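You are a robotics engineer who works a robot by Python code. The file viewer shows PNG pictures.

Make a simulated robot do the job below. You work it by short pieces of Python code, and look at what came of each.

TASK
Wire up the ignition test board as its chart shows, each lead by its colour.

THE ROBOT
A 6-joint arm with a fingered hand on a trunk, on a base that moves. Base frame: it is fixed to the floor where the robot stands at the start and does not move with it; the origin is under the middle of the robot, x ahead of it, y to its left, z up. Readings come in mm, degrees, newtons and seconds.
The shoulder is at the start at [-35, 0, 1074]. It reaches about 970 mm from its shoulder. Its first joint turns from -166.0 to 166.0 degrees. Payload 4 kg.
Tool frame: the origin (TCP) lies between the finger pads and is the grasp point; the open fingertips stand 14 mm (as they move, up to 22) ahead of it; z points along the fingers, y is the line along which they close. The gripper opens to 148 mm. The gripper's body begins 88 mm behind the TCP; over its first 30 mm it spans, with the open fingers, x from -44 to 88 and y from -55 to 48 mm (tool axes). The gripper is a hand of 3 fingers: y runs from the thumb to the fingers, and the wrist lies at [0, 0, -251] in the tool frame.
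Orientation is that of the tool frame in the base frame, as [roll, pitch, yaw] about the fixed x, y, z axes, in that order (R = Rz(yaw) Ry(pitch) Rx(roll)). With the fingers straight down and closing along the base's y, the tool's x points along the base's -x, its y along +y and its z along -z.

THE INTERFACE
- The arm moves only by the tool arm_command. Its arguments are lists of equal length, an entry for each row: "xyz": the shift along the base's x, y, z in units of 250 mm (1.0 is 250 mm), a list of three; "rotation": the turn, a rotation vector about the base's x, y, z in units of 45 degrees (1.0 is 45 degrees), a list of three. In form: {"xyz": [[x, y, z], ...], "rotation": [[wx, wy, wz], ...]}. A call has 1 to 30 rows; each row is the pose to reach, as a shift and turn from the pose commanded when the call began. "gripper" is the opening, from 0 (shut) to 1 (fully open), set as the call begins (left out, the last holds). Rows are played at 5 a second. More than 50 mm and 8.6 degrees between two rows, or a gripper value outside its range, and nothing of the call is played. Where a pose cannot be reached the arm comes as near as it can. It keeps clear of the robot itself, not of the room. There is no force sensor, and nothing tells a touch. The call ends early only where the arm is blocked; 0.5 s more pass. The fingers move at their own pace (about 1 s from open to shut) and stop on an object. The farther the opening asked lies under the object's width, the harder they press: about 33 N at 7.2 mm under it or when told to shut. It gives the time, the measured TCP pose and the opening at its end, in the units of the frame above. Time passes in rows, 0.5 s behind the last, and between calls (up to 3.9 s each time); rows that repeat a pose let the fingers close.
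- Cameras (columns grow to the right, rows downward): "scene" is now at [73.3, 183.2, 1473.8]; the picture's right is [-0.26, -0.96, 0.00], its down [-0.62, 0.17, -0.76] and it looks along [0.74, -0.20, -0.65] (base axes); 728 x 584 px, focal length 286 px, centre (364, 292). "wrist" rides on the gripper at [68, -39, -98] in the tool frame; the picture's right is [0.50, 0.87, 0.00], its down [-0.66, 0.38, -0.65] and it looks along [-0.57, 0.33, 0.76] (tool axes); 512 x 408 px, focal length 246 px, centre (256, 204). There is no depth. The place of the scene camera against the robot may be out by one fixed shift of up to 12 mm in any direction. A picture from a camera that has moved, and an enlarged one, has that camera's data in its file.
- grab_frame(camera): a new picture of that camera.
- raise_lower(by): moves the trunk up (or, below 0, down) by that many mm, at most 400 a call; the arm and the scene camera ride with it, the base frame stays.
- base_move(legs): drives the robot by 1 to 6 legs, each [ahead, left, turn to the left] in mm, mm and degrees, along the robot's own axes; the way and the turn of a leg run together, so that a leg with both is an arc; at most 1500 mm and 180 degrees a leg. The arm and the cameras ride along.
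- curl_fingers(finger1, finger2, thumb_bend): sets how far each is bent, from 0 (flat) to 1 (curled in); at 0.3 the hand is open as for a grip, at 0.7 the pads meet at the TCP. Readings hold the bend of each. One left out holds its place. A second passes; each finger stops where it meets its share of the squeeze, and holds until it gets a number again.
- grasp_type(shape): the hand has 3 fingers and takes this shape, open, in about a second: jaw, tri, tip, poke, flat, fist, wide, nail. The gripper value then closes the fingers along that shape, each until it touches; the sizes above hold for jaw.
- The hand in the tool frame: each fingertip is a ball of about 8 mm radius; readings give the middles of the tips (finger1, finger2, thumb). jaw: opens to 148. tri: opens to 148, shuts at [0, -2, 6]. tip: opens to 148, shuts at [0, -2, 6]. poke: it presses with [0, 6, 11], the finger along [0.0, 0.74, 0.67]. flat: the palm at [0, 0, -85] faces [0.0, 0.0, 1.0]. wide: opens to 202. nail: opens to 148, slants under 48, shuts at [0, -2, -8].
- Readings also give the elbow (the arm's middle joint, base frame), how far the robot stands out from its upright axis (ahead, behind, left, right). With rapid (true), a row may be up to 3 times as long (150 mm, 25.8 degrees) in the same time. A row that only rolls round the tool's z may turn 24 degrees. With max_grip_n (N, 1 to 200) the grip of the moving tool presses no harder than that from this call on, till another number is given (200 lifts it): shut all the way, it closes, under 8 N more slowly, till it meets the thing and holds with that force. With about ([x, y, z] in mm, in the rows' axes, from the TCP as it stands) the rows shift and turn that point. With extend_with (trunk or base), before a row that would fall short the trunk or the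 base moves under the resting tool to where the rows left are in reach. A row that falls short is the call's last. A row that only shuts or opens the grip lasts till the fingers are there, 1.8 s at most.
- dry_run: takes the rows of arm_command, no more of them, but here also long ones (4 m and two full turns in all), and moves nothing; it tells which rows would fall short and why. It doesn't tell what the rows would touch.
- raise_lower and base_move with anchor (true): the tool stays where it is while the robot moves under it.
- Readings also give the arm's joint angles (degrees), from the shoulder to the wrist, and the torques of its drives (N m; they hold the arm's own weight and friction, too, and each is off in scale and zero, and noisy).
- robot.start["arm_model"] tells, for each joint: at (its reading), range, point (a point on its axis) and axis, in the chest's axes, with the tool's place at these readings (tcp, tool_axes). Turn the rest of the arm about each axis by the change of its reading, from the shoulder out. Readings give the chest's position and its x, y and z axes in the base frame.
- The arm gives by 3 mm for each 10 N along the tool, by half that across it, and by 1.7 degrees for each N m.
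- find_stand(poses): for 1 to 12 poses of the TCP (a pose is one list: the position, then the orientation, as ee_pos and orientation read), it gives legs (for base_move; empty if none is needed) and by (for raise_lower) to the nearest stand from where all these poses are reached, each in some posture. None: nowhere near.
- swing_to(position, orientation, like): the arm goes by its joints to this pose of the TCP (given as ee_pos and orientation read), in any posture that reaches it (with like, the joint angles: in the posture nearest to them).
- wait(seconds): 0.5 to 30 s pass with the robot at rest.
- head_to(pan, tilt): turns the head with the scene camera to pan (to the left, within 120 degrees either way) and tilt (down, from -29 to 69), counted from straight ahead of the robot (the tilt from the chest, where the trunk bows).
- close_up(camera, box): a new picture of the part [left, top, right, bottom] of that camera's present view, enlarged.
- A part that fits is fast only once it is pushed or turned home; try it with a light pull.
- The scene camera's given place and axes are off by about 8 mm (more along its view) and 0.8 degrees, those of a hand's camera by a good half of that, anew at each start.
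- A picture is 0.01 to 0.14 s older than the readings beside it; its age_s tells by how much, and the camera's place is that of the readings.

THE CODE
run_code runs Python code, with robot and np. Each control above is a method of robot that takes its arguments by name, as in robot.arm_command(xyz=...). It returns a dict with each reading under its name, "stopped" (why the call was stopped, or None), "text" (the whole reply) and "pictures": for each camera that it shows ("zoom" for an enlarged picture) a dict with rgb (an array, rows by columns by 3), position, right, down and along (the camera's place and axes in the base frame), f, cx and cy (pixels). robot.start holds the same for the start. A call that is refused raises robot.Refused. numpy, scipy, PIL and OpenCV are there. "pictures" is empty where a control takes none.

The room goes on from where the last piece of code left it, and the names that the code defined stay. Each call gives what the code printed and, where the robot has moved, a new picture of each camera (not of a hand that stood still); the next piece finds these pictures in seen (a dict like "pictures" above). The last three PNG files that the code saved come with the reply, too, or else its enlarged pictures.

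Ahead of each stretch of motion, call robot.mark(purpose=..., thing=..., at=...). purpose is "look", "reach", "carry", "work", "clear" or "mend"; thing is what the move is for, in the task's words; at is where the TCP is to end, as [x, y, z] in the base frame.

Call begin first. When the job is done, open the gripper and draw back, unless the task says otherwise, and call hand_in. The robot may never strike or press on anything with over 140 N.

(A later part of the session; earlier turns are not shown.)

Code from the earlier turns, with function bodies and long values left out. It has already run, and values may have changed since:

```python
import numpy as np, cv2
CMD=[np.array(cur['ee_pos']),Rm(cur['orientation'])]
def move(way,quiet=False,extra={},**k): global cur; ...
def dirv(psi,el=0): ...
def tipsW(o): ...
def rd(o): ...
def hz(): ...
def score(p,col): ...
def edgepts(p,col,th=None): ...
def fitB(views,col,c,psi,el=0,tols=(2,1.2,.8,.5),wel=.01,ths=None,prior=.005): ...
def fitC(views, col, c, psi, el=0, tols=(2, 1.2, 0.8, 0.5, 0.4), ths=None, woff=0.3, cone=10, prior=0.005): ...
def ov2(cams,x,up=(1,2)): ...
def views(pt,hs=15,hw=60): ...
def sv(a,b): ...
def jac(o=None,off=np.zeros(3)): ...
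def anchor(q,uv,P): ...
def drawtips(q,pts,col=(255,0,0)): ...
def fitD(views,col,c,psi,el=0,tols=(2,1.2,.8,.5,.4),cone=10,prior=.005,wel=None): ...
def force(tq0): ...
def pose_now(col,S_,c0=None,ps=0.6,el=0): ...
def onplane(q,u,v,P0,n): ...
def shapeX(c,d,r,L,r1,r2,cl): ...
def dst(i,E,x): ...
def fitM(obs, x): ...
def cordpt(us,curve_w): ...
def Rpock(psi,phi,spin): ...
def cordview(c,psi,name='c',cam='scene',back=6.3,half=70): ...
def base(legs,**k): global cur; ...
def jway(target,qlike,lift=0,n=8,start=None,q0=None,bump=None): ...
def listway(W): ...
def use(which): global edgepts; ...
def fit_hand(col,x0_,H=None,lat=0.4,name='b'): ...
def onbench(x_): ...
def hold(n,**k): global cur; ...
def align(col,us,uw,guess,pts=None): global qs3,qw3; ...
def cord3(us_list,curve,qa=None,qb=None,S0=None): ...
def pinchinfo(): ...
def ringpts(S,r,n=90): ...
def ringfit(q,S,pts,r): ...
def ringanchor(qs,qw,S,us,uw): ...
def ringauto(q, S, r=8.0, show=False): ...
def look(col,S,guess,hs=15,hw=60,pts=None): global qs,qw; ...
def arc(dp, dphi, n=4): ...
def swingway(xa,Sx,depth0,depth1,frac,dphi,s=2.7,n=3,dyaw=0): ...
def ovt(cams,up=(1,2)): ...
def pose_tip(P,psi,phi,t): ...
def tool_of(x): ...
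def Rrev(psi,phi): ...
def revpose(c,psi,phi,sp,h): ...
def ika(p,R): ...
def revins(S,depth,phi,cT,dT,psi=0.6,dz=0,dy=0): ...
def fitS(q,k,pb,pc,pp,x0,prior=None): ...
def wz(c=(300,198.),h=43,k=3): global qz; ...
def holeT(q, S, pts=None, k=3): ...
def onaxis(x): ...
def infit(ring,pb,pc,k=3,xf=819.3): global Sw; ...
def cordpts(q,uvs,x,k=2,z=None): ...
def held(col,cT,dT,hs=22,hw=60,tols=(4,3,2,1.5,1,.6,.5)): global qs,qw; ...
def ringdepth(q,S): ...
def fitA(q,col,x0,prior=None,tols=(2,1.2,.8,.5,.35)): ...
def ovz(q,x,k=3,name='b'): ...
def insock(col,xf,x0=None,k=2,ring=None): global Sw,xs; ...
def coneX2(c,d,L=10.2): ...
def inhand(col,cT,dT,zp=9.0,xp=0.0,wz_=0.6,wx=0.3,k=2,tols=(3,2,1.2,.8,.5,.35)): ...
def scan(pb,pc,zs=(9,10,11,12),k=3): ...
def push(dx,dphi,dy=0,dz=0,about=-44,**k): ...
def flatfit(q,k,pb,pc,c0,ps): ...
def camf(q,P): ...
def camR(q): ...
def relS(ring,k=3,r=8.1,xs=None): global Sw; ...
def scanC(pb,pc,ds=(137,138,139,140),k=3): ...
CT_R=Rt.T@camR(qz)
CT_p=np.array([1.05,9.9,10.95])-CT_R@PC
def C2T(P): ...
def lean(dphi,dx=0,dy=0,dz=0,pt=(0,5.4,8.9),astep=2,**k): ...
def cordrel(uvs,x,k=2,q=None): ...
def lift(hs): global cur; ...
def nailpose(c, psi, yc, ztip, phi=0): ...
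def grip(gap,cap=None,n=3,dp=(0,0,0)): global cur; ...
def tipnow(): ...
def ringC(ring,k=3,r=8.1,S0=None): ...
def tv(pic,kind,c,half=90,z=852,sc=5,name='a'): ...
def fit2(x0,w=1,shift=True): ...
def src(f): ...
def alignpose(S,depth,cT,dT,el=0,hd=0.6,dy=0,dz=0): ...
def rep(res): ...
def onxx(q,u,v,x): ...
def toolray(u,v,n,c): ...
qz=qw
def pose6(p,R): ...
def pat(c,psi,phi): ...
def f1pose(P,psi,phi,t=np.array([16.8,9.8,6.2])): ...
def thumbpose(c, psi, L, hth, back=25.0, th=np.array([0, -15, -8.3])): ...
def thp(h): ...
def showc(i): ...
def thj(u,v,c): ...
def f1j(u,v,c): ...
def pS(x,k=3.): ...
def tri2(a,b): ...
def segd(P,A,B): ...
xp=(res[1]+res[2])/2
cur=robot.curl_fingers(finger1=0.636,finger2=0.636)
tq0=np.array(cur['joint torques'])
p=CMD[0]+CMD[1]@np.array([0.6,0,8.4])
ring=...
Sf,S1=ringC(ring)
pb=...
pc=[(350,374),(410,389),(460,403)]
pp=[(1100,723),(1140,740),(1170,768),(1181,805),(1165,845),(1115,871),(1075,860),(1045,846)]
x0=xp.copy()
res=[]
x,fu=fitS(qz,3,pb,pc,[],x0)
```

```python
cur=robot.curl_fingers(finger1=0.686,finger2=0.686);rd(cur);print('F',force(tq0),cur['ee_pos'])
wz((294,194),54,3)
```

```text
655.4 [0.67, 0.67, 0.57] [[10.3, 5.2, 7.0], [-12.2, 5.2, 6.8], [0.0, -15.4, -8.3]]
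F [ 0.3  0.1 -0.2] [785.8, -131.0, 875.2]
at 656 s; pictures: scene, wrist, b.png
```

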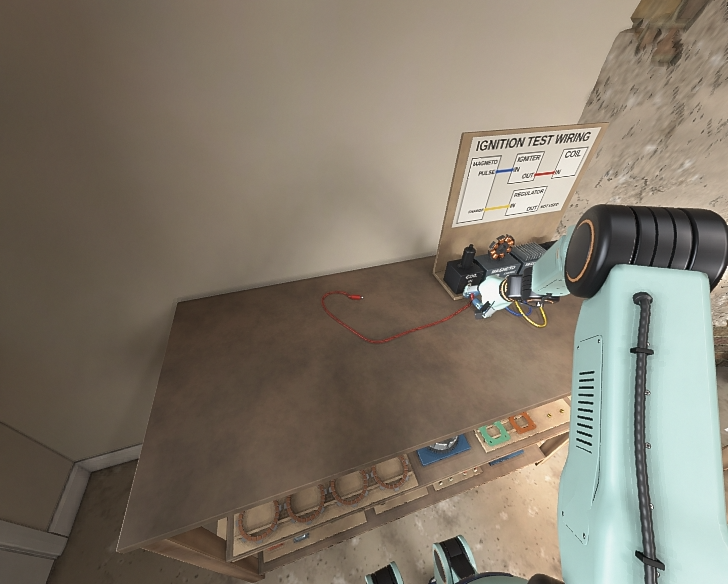

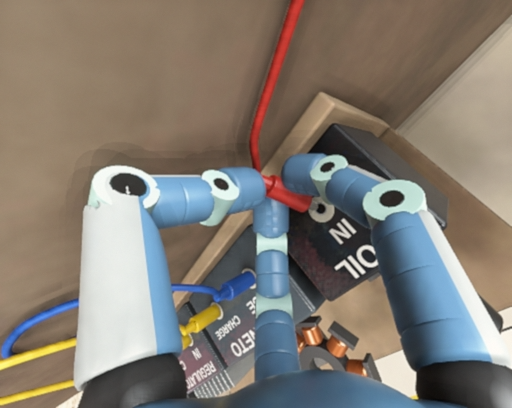

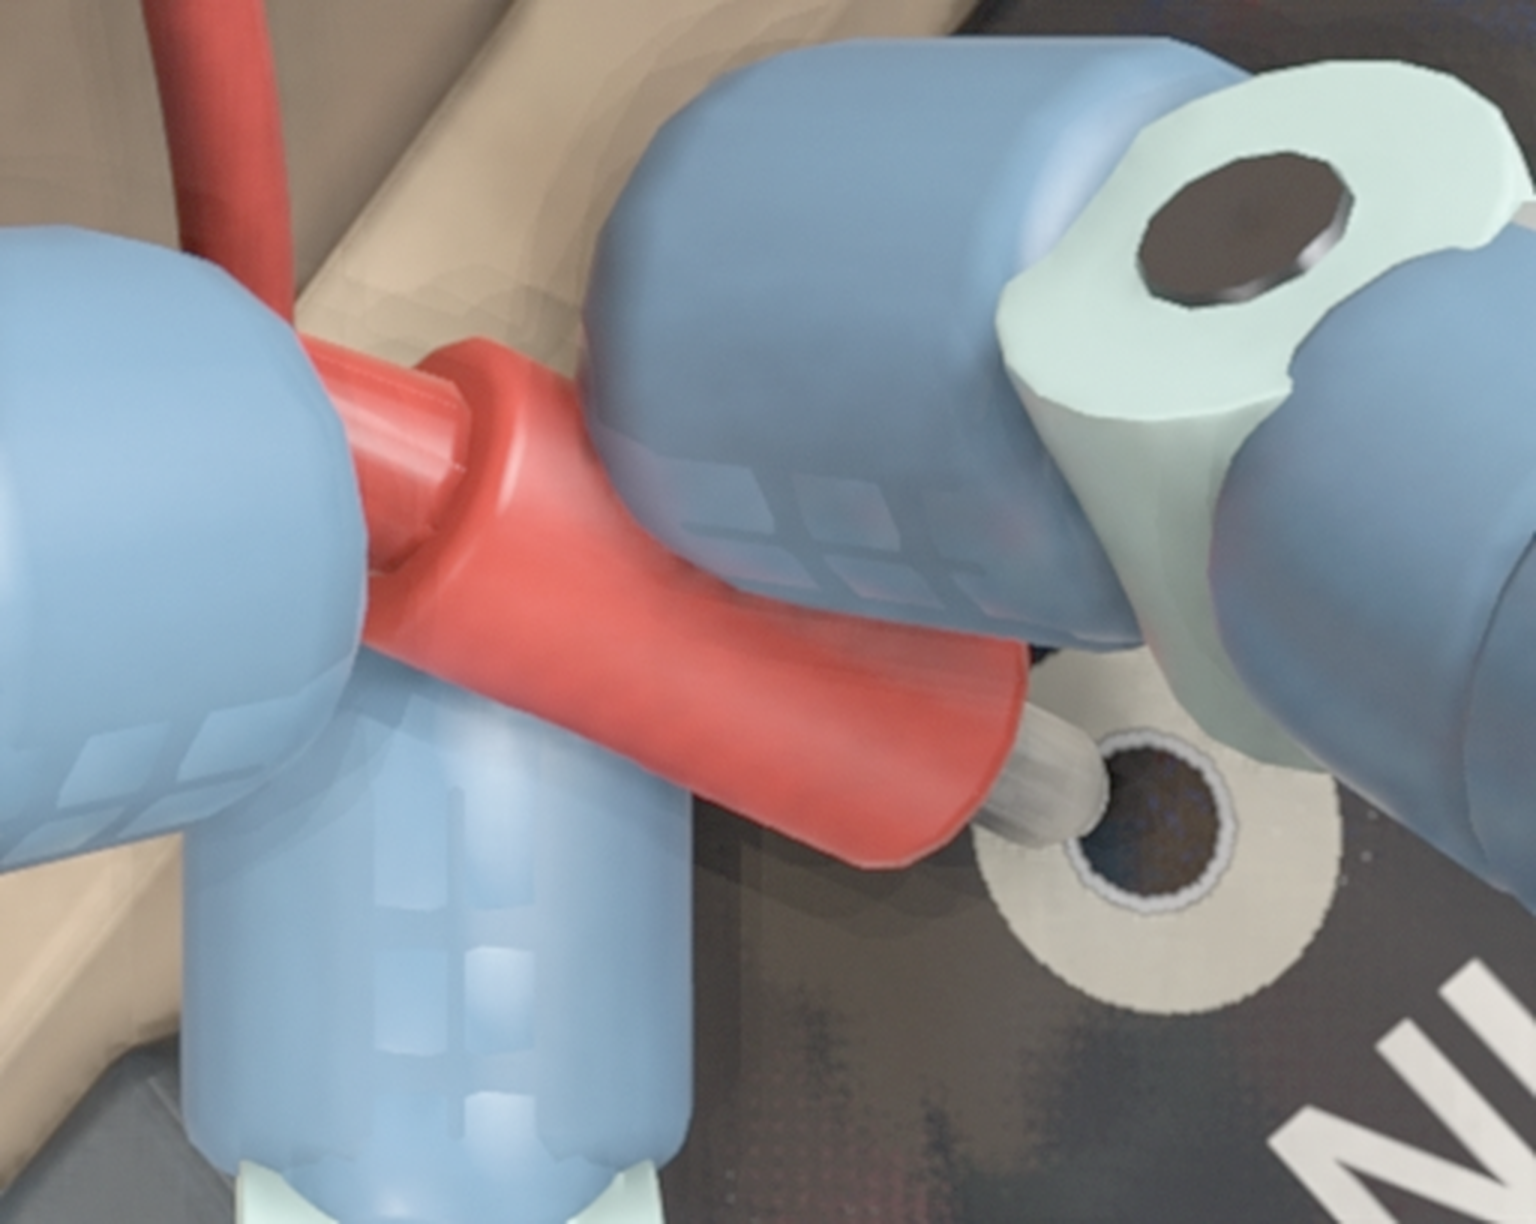

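```python
ring=[(974,835),(985,880),(1012,930),(1055,975),(1105,1003),(1170,1014),(1235,1002),(1290,961),(1326,900),(1340,830),(1336,785),(1040,665),(1080,650)][:11]
Sf,S1=ringC(ring)
pb=[(420,366),(448,346),(482,338),(515,350),(570,377),(1027,650),(1027,690),(1013,745),(985,797),(955,835),(915,863),(875,868),(800,838),(700,795),(580,741),(470,691),(375,648)]
pc=[(310,338),(360,352),(410,366)]
pp=[(1035,704),(1075,726),(1100,755),(1108,790),(1092,828),(1045,849),(1005,837),(978,823)]
x0=xp.copy();res=[]
for zz in (None,134,135,136,137):
    x,fu=fitS(qz,3,pb,pc,pp if zz is None else [],x0,prior=None if zz is None else (lambda x:[camf(qz,x[:3])[2]-zz]));res.append(x);d=dirv(x[3],x[4])
    print(zz,x.round(1),np.sqrt((fu**2).mean()).round(3),'cam',camf(qz,x[:3]),'tool',C2T(x[:3]),'tip-S',x[:3]+22.2*d-Sf)
x,fu=fitS(qz,3,pb,pc,[],x0);print(x,np.sqrt((fu**2).mean()).round(3),camf(qz,x[:3]),C2T(x[:3]))
rep(res+[x]);print('S tool',C2T(Sf),'CMD frame',CMD[0]+CMD[1]@C2T(Sf),CMD[0]+CMD[1]@C2T(S1))
```

```text
ring free [ 817.65 -131.3   892.28] 0.59 cam [ 38.34   2.86 145.84] | on old depth [ 817.72 -131.33  892.3 ] cam [ 38.38   2.89 145.91]
None [ 797.5 -130.8  877.2   -2.1   37.9] 0.256 cam [ 17.36  -5.48 134.67] tool [1.67 8.81 6.18] tip-S [-2.66 -0.11 -1.45]
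134 [ 797.  -130.5  877.4   -3.7   35.7] 0.068 cam [ 17.34  -5.42 134.02] tool [2.   8.61 5.65] tip-S [-2.68 -0.33 -1.91]
135 [ 797.8 -130.9  877.1   -2.9   37.1] 0.056 cam [ 17.45  -5.46 135.01] tool [1.52 9.   6.42] tip-S [-2.17 -0.51 -1.75]
136 [ 798.6 -131.4  876.9   -1.9   38.7] 0.06 cam [ 17.55  -5.5  135.99] tool [1.05 9.39 7.2 ] tip-S [-1.7  -0.66 -1.55]
137 [ 799.5 -131.8  876.6   -0.8   40.4] 0.076 cam [ 17.65  -5.55 136.97] tool [0.58 9.79 7.97] tip-S [-1.28 -0.76 -1.33]
[ 798.01 -131.04  877.07   -2.66   37.46] 0.057 [ 17.47  -5.47 135.25] [1.4  9.1  6.62]
[ 797.49 -130.78  877.18] yaw -2.9 pitch down 6.1
[ 796.97 -130.47  877.42] yaw -4.3 pitch down 8.2
[ 797.8  -130.92  877.14] yaw -3.6 pitch down 6.9
[ 798.63 -131.37  876.85] yaw -2.7 pitch down 5.3
[ 799.46 -131.82  876.57] yaw -1.8 pitch down 3.6
[ 798.01 -131.04  877.07] yaw -3.4 pitch down 6.5
S tool [ 0.6  33.78  9.34] CMD frame [ 821.   -127.78  891.28] [ 821.07 -127.81  891.31]
at 656 s; pictures: none, as the robot has not moved
```

```python
r_=x;PC=camf(qz,r_[:3]);DC=camR(qz).T@dirv(r_[3],r_[4]);cT=CT_p+CT_R@PC;dT=CT_R@DC
Sr=np.array([821.2,-128.7,890.8])
pe,Re,v=alignpose(Sr,-5,cT,dT,el=0,hd=0.6);print(pe,v)
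robot.mark(purpose='carry',thing='red lead, first plug to COIL IN',at=[float(a) for a in pe])
pm,Rmm,_=alignpose(Sr+[0,0,-0.5],-5,cT,dT,el=24,hd=-1.4)
pm2,Rmm2,_=alignpose(Sr,-5,cT,dT,el=12,hd=-0.4)
o=move([(pm,Rmm),(pm2,Rmm2),(pe,Re)],step=4,astep=3.6);rd(cur)
tq0=np.array(cur['joint torques'])
wz((294,194),54,3)
```

```text
[ 784.33 -131.06  896.35] [3.96 6.51]
t 658.2 pos [781.2, -134.3, 898.0] err [-3.13 -3.24  1.65] aerr [ 0.01 -0.09 -0.16] 
 q [31.1, 51.1, 0.0, 51.0, 9.6, 64.3, -37.8] tips [[11.2, 6.3, 6.1], [-11.2, 6.2, 5.8], [0.0, -15.4, -8.3]] [0.67, 0.67, 0.57] base [200.5, 203.5, 0.4] chest [134.5, 203.9, 1078.3]
658.2 [0.67, 0.67, 0.57] [[11.2, 6.3, 6.1], [-11.2, 6.2, 5.8], [0.0, -15.4, -8.3]]
at 658 s; pictures: scene, wrist, b.png
```

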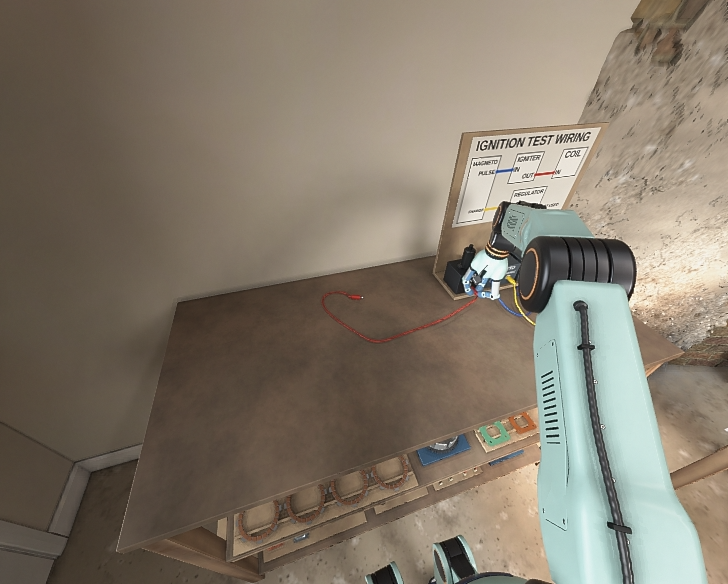

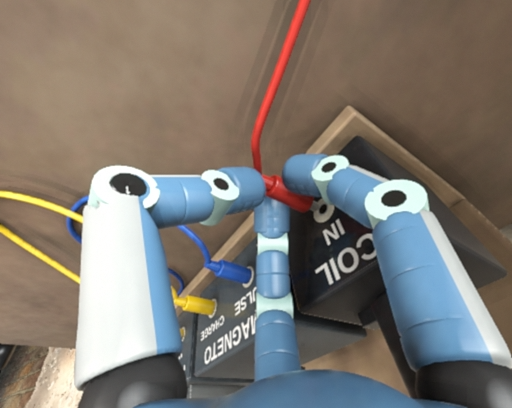

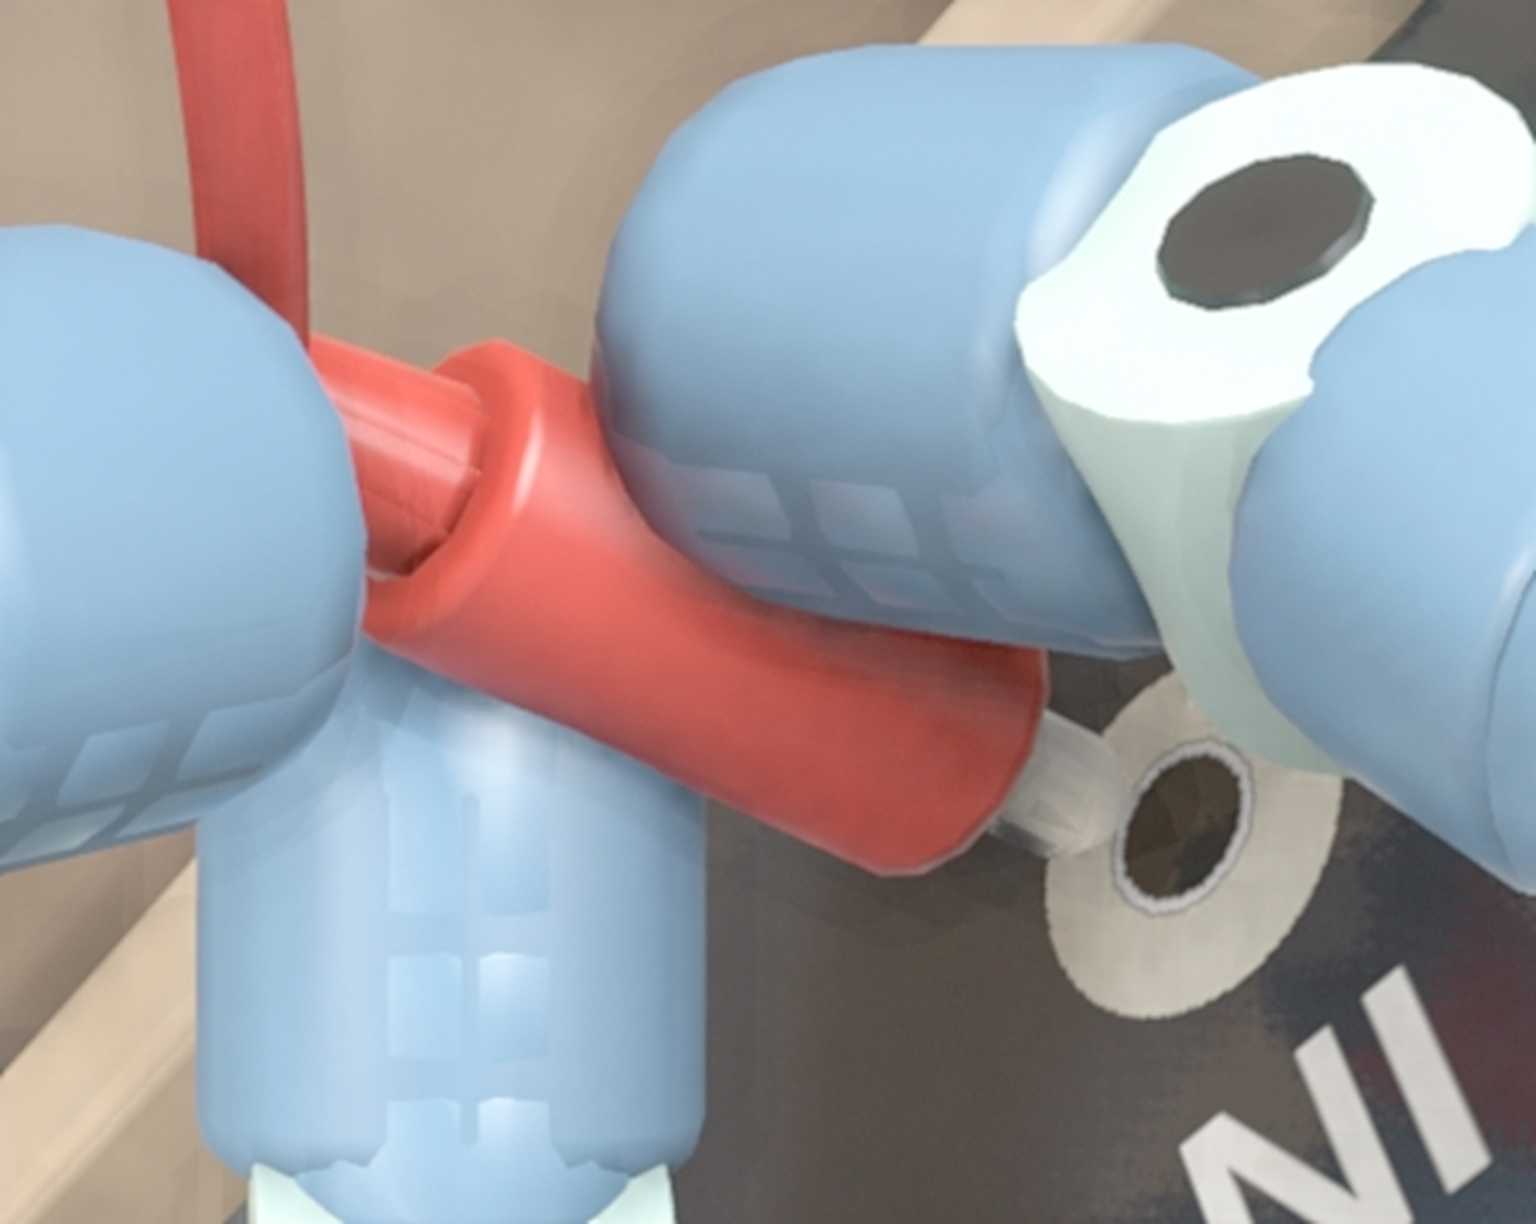

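```python
robot.mark(purpose='reach',thing='tail of the red plug, with the thumb',at=[float(a) for a in CMD[0]])
cur=robot.curl_fingers(thumb_bend=0.2);rd(cur)
cur=robot.curl_fingers(thumb_bend=0.60);rd(cur);print('F',force(tq0),cur['ee_pos'])
wz((288,194),57,3)
```

```text
659.4 [0.69, 0.66, 0.42] [[10.6, 5.2, 3.9], [-13.0, 7.8, 5.6], [-0.2, -65.5, 5.3]]
660.3 [0.65, 0.68, 0.6] [[12.7, 6.2, 8.0], [-9.9, 4.3, 6.2], [-0.1, -26.8, 6.1]]
F [-0.   0.6 -0.3] [781.1, -134.2, 897.6]
at 661 s; pictures: scene, wrist, b.png
```

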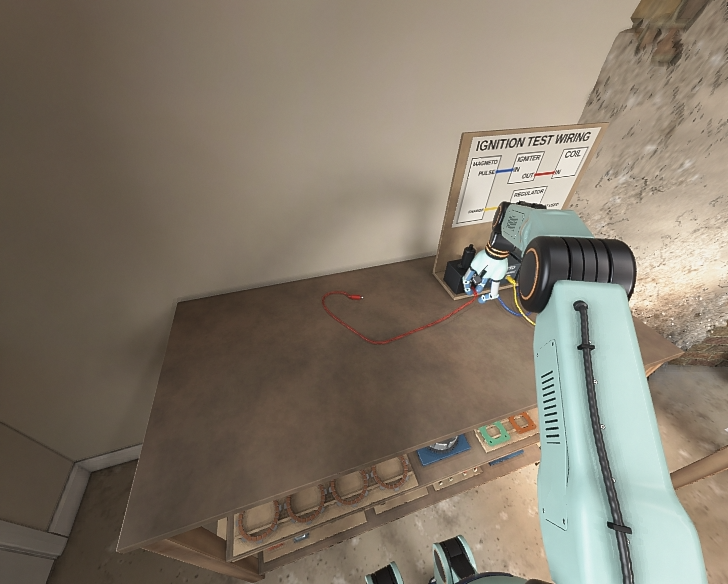

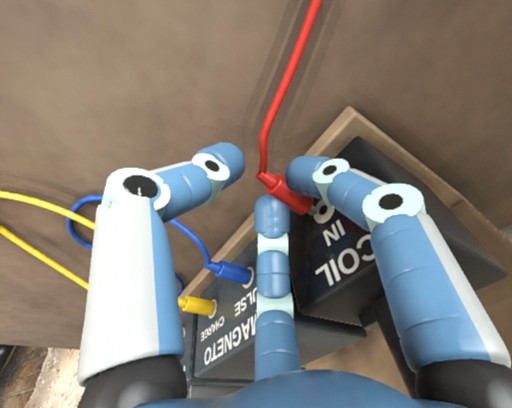

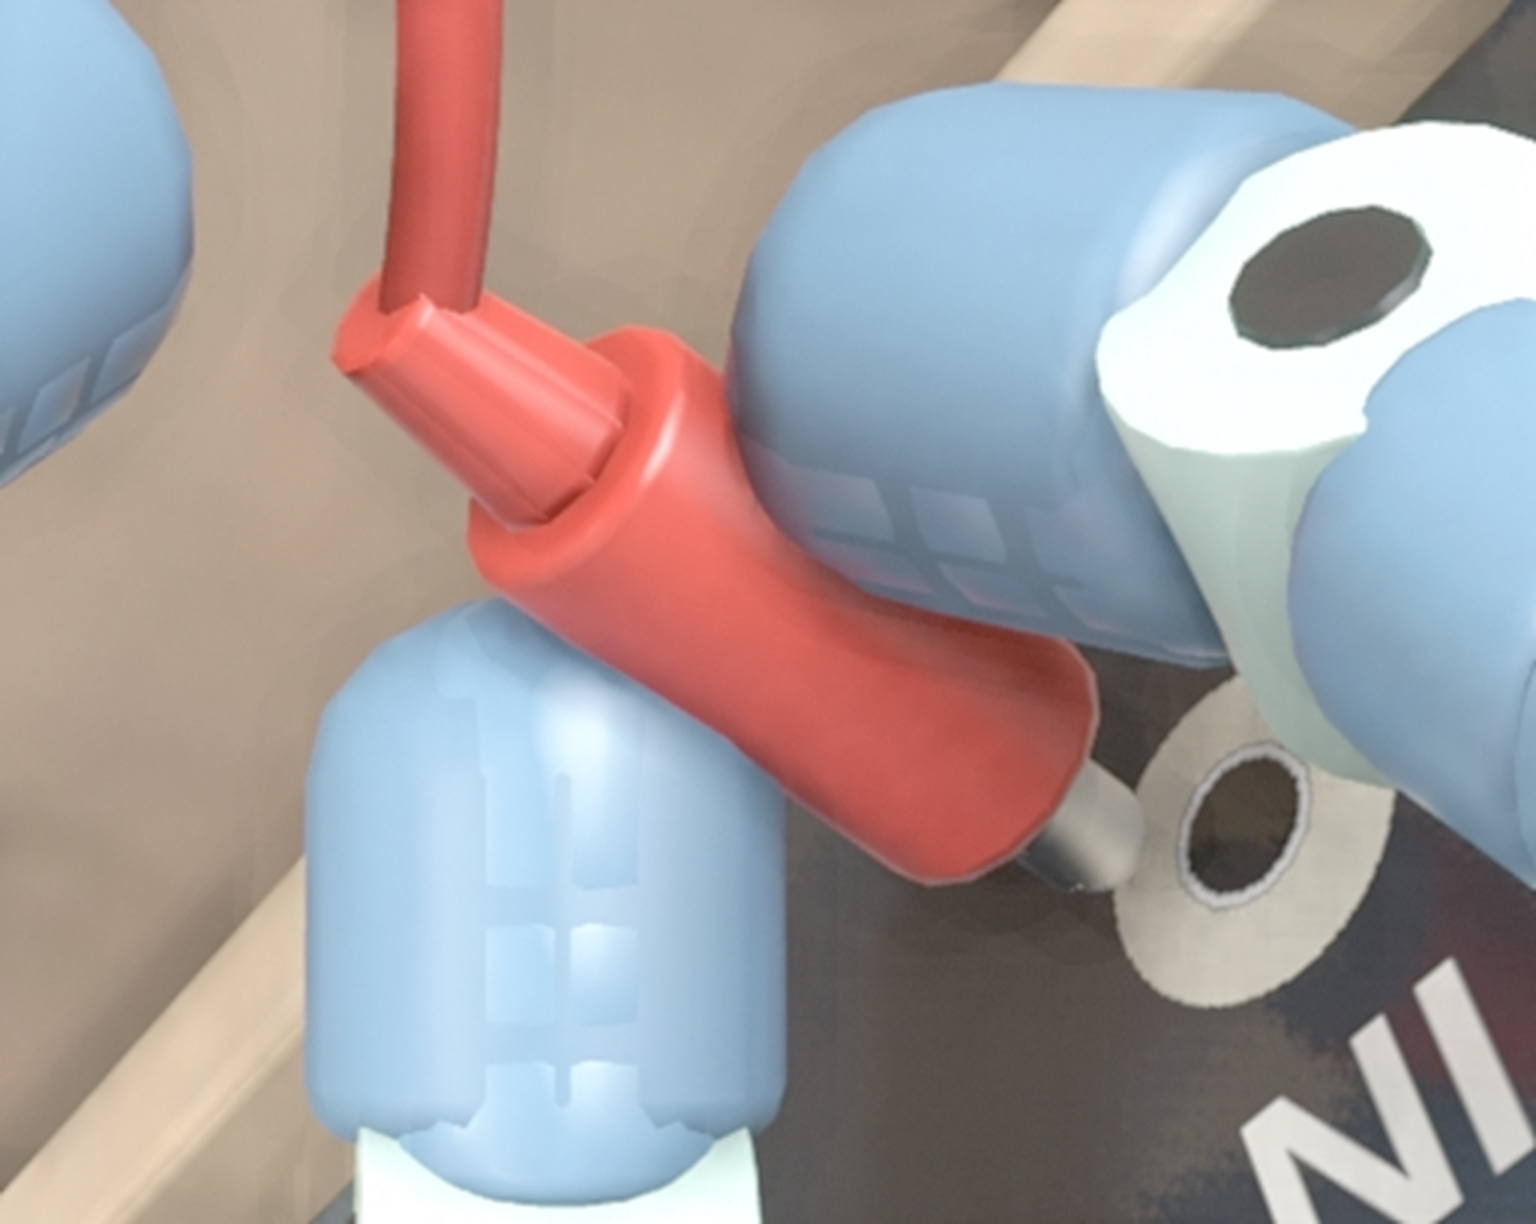

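```python
wz((288,194),57,3)
```

```text
at 661 s; pictures: b.png
```

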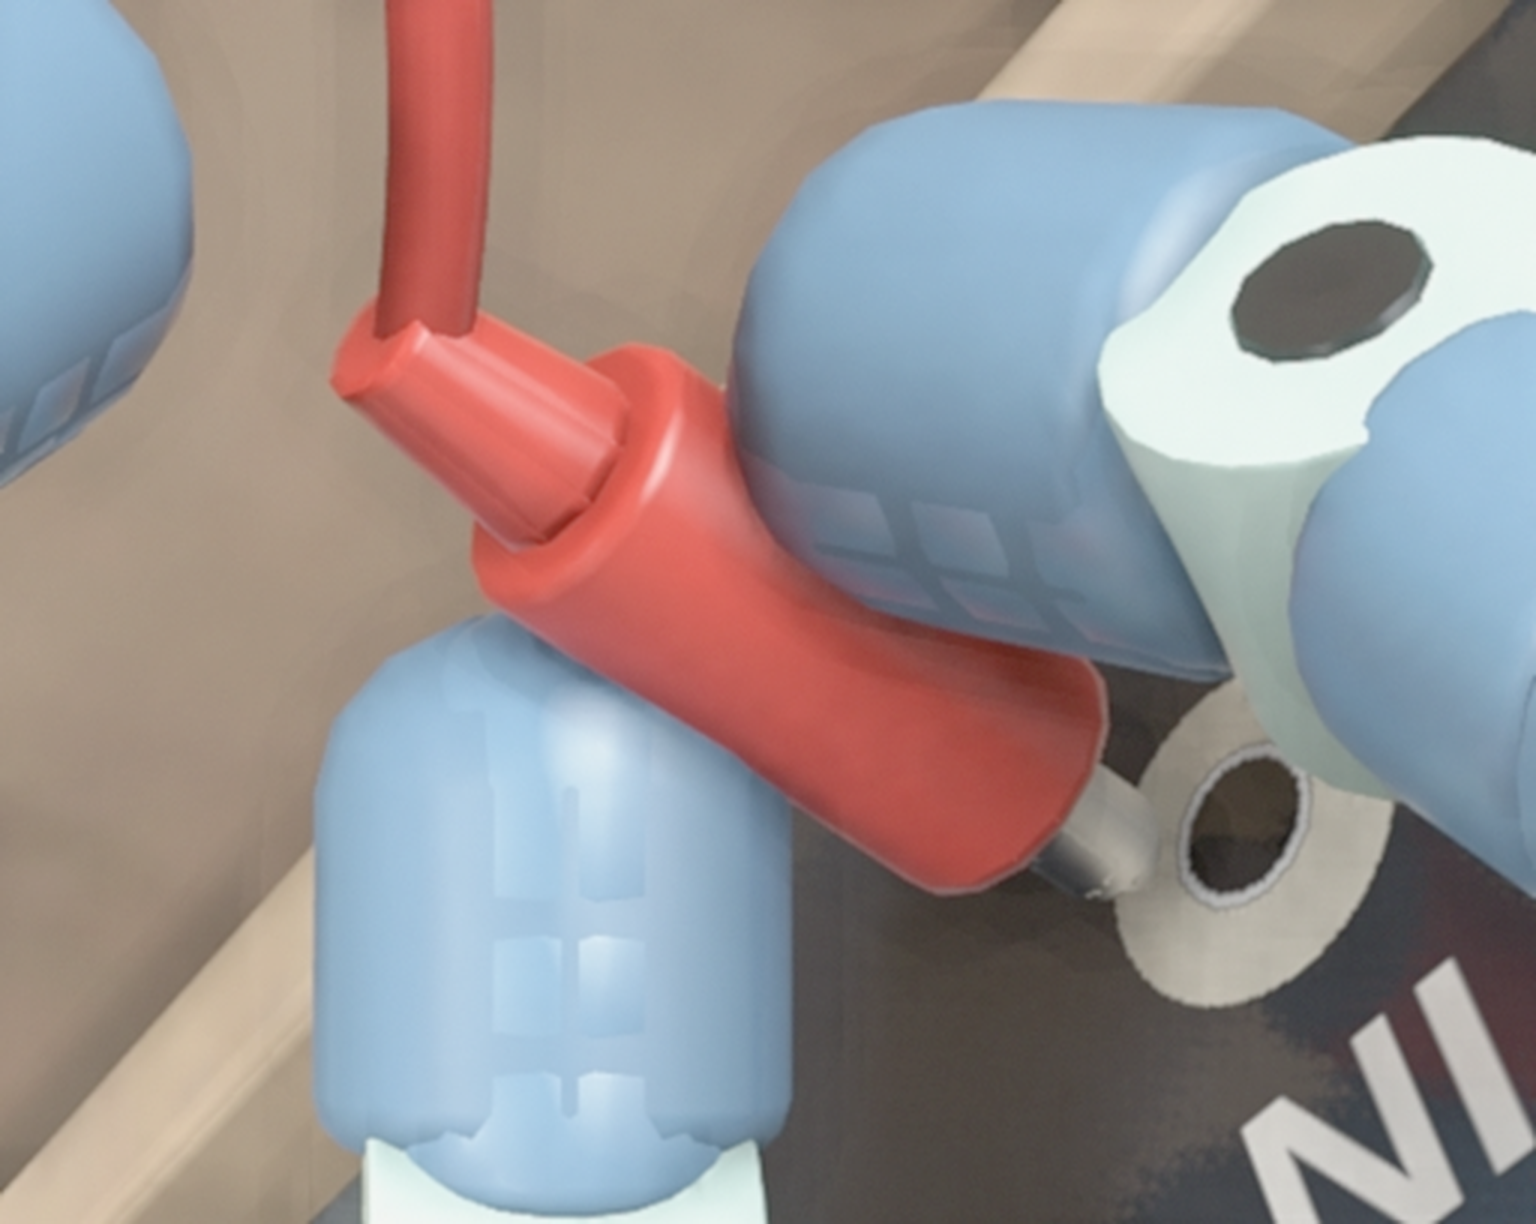

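```python
ring=[(1116,905),(1130,955),(1160,992),(1205,1007),(1255,998),(1305,963),(1350,905),(1380,845),(1392,808),(1145,780),(1175,730),(1210,693),(1235,679)]
Sf,S1=ringC(ring)
pb=[(592,359),(630,344),(668,350),(700,372),(720,386),(1092,664),(1105,690),(1106,735),(1090,785),(1060,835),(1025,870),(985,891),(945,895),(915,885),(850,841),(780,792),(680,725),(580,658),(490,598),(474,570),(474,535)]
pc=[(485,314),(530,336),(575,359),(372,301),(345,332),(331,370),(340,394),(380,430),(430,475),(468,510)]
pp=[(1108,768),(1140,793),(1158,830),(1150,872),(1120,897),(1085,896),(1045,876)]
x0=np.r_[792,-131,891,-10,0];res=[]
for zz in (None,133,134,135,136,137):
    x,fu=fitS(qz,3,pb,pc,pp if zz is None else [],x0,prior=None if zz is None else (lambda x:[camf(qz,x[:3])[2]-zz]));res.append(x);d=dirv(x[3],x[4])
    print(zz,x.round(1),np.sqrt((fu**2).mean()).round(3),'cam',camf(qz,x[:3]),'tool',C2T(x[:3]),'cone end',C2T(x[:3]-23.2*d),'tip-S',x[:3]+22.2*d-Sf)
x,fu=fitS(qz,3,pb,pc,[],x0);print(x,np.sqrt((fu**2).mean()).round(3),camf(qz,x[:3]),C2T(x[:3]))
rep(res+[x]);print('S tool',C2T(Sf),'CMD frame',CMD[0]+CMD[1]@C2T(Sf),CMD[0]+CMD[1]@C2T(S1))
print('f1',f1j(2*(qz_c[0] if 'qz_c' in globals() else 0)+0,0,10) if False else '')
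```

```text
ring free [ 817.96 -130.41  891.61] 0.65 cam [ 40.61   3.81 148.09] | on old depth [ 817.96 -130.42  891.6 ] cam [ 40.61   3.82 148.11]
None [ 792.2 -131.2  891.5   -6.6    3.6] 0.218 cam [ 19.02  -4.89 136.97] tool [ 0.84 11.23  7.55] cone end [  5.06 -11.55   6.34] tip-S [-3.78 -3.33  1.26]
133 [ 790.1 -129.5  894.3   -8.8   -1.2] 0.164 cam [ 18.52  -4.73 133.13] tool [2.65 9.59 4.53] cone end [  7.76 -12.82   1.42] tip-S [-5.95 -2.52  2.23]
134 [ 790.6 -130.   893.6   -8.4   -0.1] 0.142 cam [ 18.64  -4.77 134.1 ] tool [ 2.19 10.01  5.29] cone end [  7.12 -12.5    2.59] tip-S [-5.39 -2.77  1.93]
135 [ 791.1 -130.4  892.9   -7.9    1. ] 0.121 cam [ 18.76  -4.8  135.07] tool [ 1.72 10.42  6.05] cone end [  6.46 -12.19   3.82] tip-S [-4.84 -3.01  1.67]
136 [ 791.7 -130.8  892.2   -7.3    2.3] 0.104 cam [ 18.88  -4.84 136.05] tool [ 1.26 10.82  6.82] cone end [  5.78 -11.86   5.07] tip-S [-4.3  -3.24  1.43]
137 [ 792.2 -131.2  891.5   -6.8    3.5] 0.091 cam [ 19.    -4.87 137.02] tool [ 0.8  11.23  7.58] cone end [  5.09 -11.53   6.32] tip-S [-3.77 -3.45  1.19]
[ 792.62 -131.6   890.86   -6.29    4.56] 0.089 [ 19.1   -4.91 137.83] [ 0.41 11.57  8.22]
[ 792.17 -131.19  891.48] yaw -10.5 pitch down 3.0
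[ 790.08 -129.52  894.29] yaw -12.8 pitch down 7.7
[ 790.6  -129.95  893.59] yaw -12.4 pitch down 6.7
[ 791.13 -130.38  892.88] yaw -11.8 pitch down 5.5
[ 791.66 -130.81  892.16] yaw -11.3 pitch down 4.3
[ 792.18 -131.24  891.45] yaw -10.7 pitch down 3.1
[ 792.62 -131.6   890.86] yaw -10.2 pitch down 2.0
S tool [-0.13 36.85 10.43] CMD frame [ 822.04 -128.58  890.16] [ 822.04 -128.59  890.14]
f1
at 661 s; pictures: none, as the robot has not moved
```

```python
cur=robot.curl_fingers(finger1=0.689,finger2=0.684);rd(cur);print('F',force(tq0),cur['ee_pos'])
wz((288,194),57,3)
```

```text
661.4 [0.69, 0.68, 0.6] [[12.1, 2.2, 4.8], [-10.6, 6.1, 6.0], [-0.1, -26.8, 6.1]]
F [ 0.2  0.3 -0.3] [781.1, -134.2, 897.6]
at 662 s; pictures: scene, wrist, b.png
```

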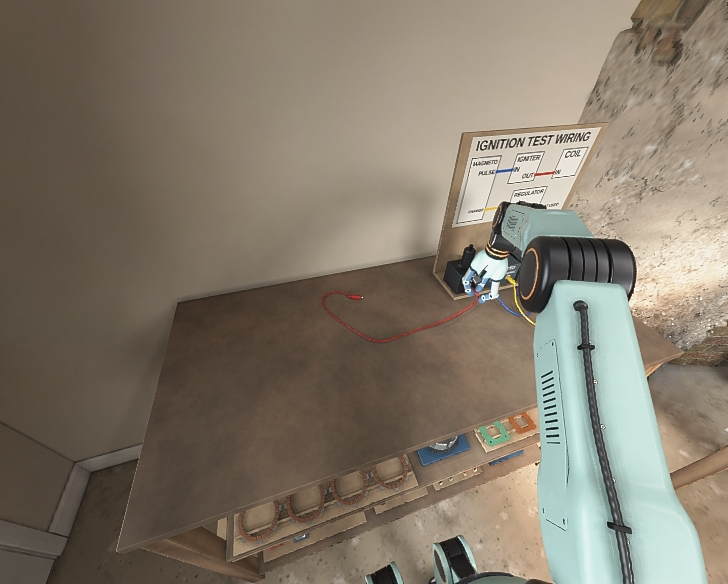

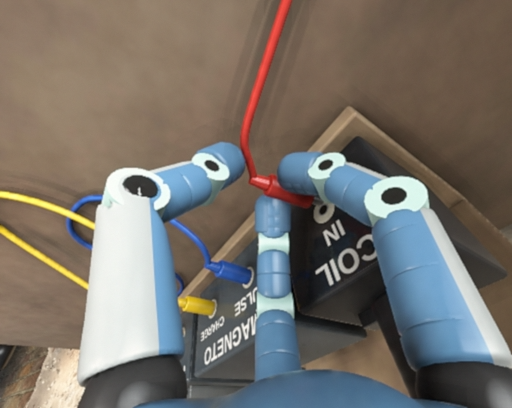

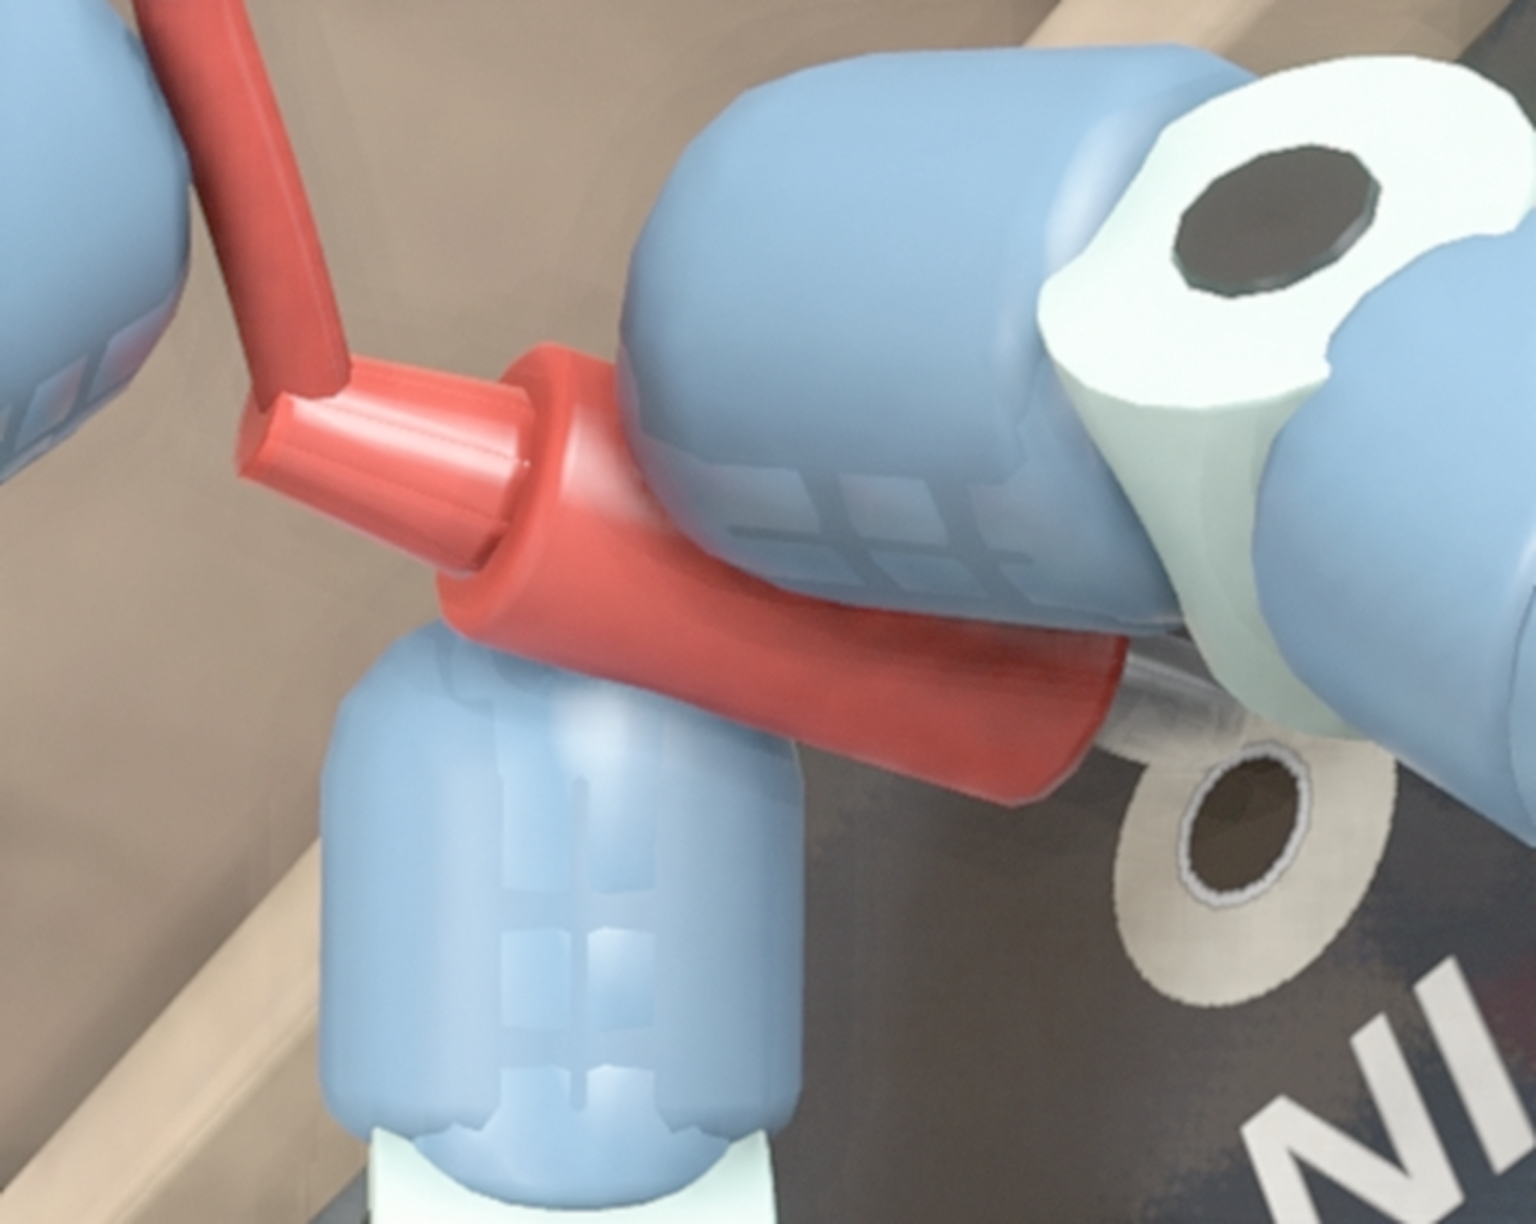

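```python
wz((288,194),57,3)
```

```text
at 662 s; pictures: b.png
```

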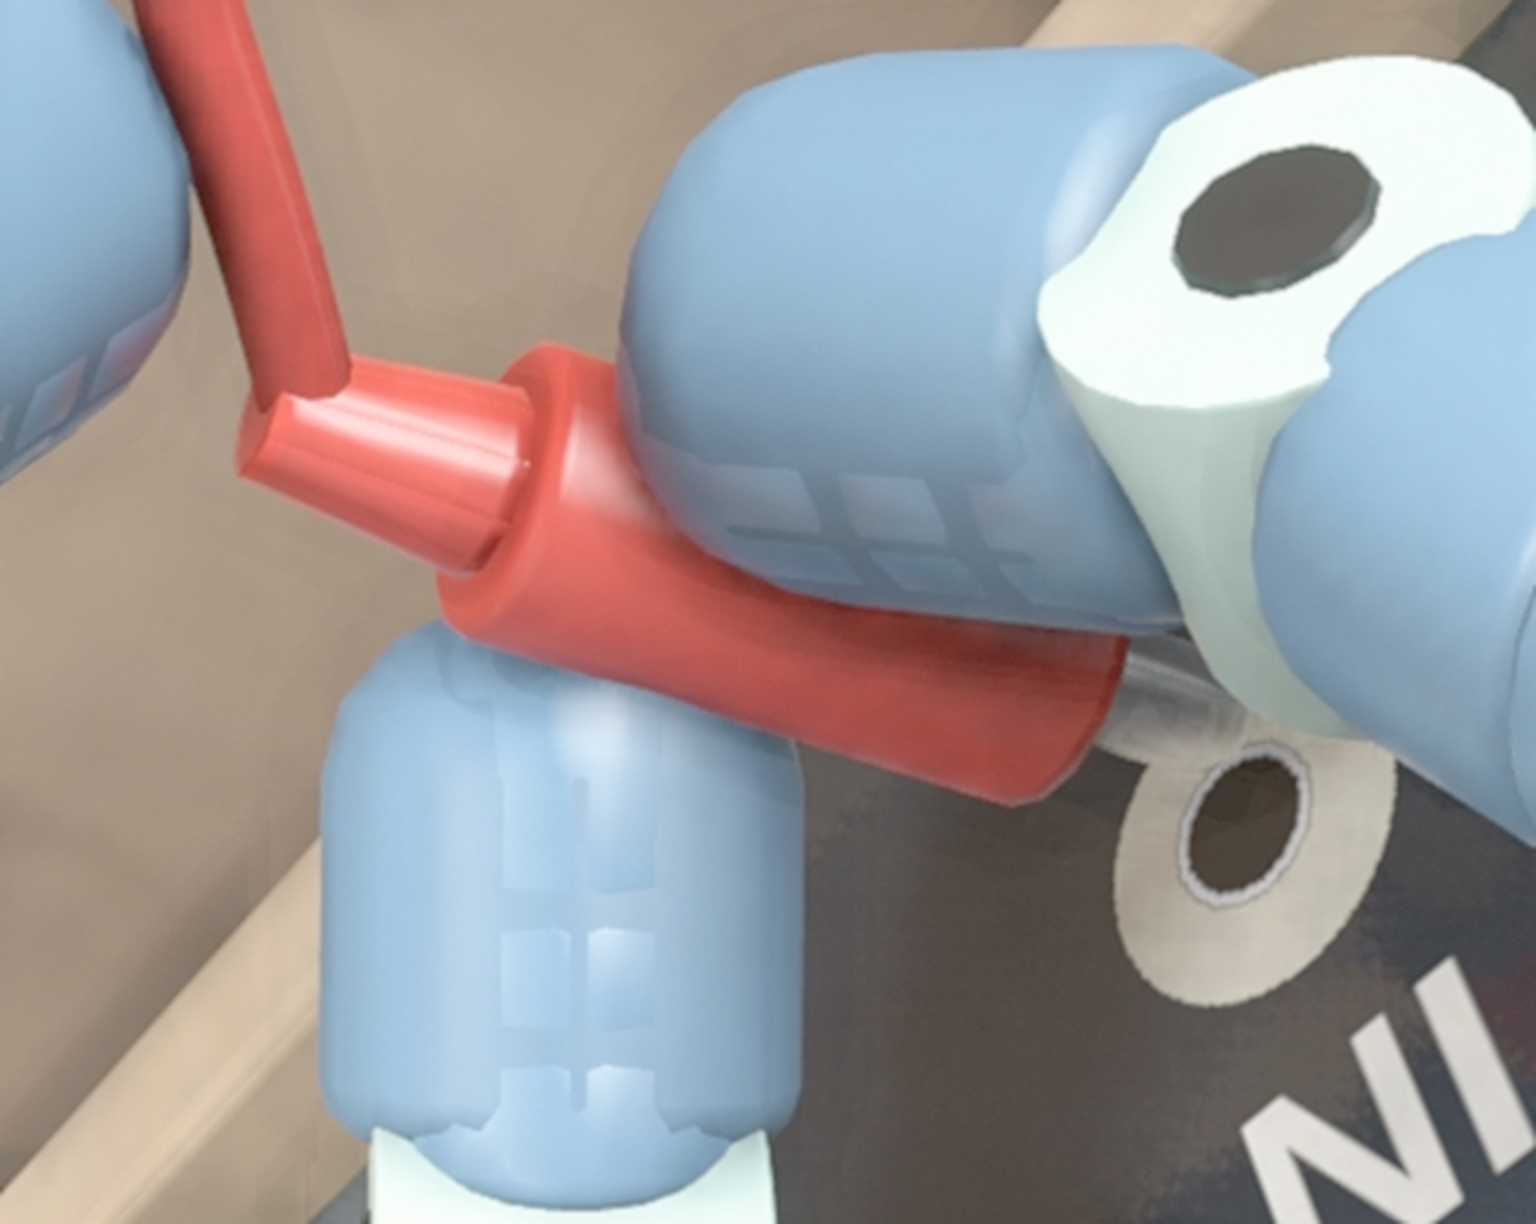

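```python
pb=[(503,377),(525,353),(552,342),(585,353),(612,363),(1127,645),(1118,690),(1097,740),(1072,777),(1045,800),(1012,807),(960,793),(880,768),(790,739),(680,705),(560,667),(468,638),(442,610),(437,578)]
pc=[(358,355),(420,367),(490,381),(250,398),(236,435),(238,470),(280,497),(350,529),(420,561)]
pp=[(1100,748),(1135,760)]
x0=np.r_[792,-131,891,10,0];res=[]
for zz in (None,134,135,136,137,138):
    x,fu=fitS(qz,3,pb,pc,pp if zz is None else [],x0,prior=None if zz is None else (lambda x:[camf(qz,x[:3])[2]-zz]));res.append(x);d=dirv(x[3],x[4])
    print(zz,x.round(1),np.sqrt((fu**2).mean()).round(3),'cam',camf(qz,x[:3]),'tool',C2T(x[:3]),'cone end',C2T(x[:3]-23.2*d),'tip-S',x[:3]+22.2*d-Sf)
x,fu=fitS(qz,3,pb,pc,[],x0);print(x,np.sqrt((fu**2).mean()).round(3),camf(qz,x[:3]),C2T(x[:3]))
rep(res+[x])
```

```text
None [ 790.2 -129.7  891.2   10.5    4.4] 0.122 cam [ 18.21  -6.67 135.49] tool [2.43 9.35 7.58] cone end [ -0.24 -13.67   6.65] tip-S [-5.97  4.7   1.32]
134 [ 789.5 -129.   892.3    9.     1.3] 0.099 cam [ 18.11  -6.67 134.04] tool [3.19 8.79 6.48] cone end [  1.12 -14.21   4.31] tip-S [-6.56  4.86  1.16]
135 [ 790.  -129.5  891.6   10.3    3.3] 0.089 cam [ 18.21  -6.72 135.01] tool [2.73 9.18 7.25] cone end [  0.15 -13.84   5.89] tip-S [-6.16  4.92  1.22]
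136 [ 790.5 -129.9  890.8   12.5    6.5] 0.09 cam [ 18.3   -6.78 135.99] tool [2.27 9.55 8.03] cone end [ -1.18 -13.39   8.  ] tip-S [-5.95  5.3   1.73]
137 [ 790.9 -130.3  890.1   14.3    9.2] 0.107 cam [ 18.39  -6.83 136.89] tool [1.84 9.9  8.75] cone end [ -2.31 -12.9    9.8 ] tip-S [-5.78  5.54  2.08]
138 [ 791.4 -130.7  889.5   14.8    9.9] 0.154 cam [ 18.47  -6.86 137.75] tool [ 1.41 10.24  9.42] cone end [ -2.89 -12.51  10.78] tip-S [-5.43  5.3   1.73]
[ 790.11 -129.56  891.38   10.64    3.79] 0.09 [ 18.24  -6.73 135.24] [2.62 9.27 7.43]
[ 790.22 -129.75  891.25] yaw 6.6 pitch down 2.3
[ 789.48 -129.03  892.27] yaw 5.1 pitch down 5.4
[ 789.99 -129.46  891.55] yaw 6.4 pitch down 3.4
[ 790.48 -129.89  890.82] yaw 8.5 pitch down 0.1
[ 790.94 -130.29  890.15] yaw 10.3 pitch down -2.6
[ 791.38 -130.68  889.52] yaw 10.7 pitch down -3.3
[ 790.11 -129.56  891.38] yaw 6.7 pitch down 2.9
at 662 s; pictures: none, as the robot has not moved
```

```python
r_=(x+res[0])/2;PC=camf(qz,r_[:3]);DC=camR(qz).T@dirv(r_[3],r_[4]);cT=CT_p+CT_R@PC;dT=CT_R@DC
Sr=CMD[0]+CMD[1]@C2T(Sf);print(Sr)
pe,Re,v=alignpose(Sr+[-0.3,0,0.3],-2.5,cT,dT,el=1.5,hd=2.8);print(pe,v)
robot.mark(purpose='work',thing='red lead, first plug into COIL IN',at=[float(a) for a in pe+[8,0,0]])
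o=move([(pe,Re)],step=2.5,astep=2.2);rd(cur);tq0=np.array(cur['joint torques'])
wz((288,194),57,3)
```

```text
[ 822.03 -128.57  890.14]
[ 787.09 -131.54  896.68] [-3.86  4.11]
t 662.9 pos [783.8, -134.1, 898.0] err [-3.29 -2.56  1.32] aerr [-0.1   0.01 -0.04] 
 q [30.2, 53.6, 0.0, 45.7, 7.0, 68.7, -27.8] tips [[11.1, 2.6, 4.7], [-11.6, 6.6, 7.0], [-0.1, -26.8, 6.1]] [0.69, 0.67, 0.6] base [200.5, 203.5, 0.4] chest [134.4, 203.9, 1078.3]
662.9 [0.69, 0.67, 0.6] [[11.1, 2.6, 4.7], [-11.6, 6.6, 7.0], [-0.1, -26.8, 6.1]]
at 663 s; pictures: scene, wrist, b.png
```

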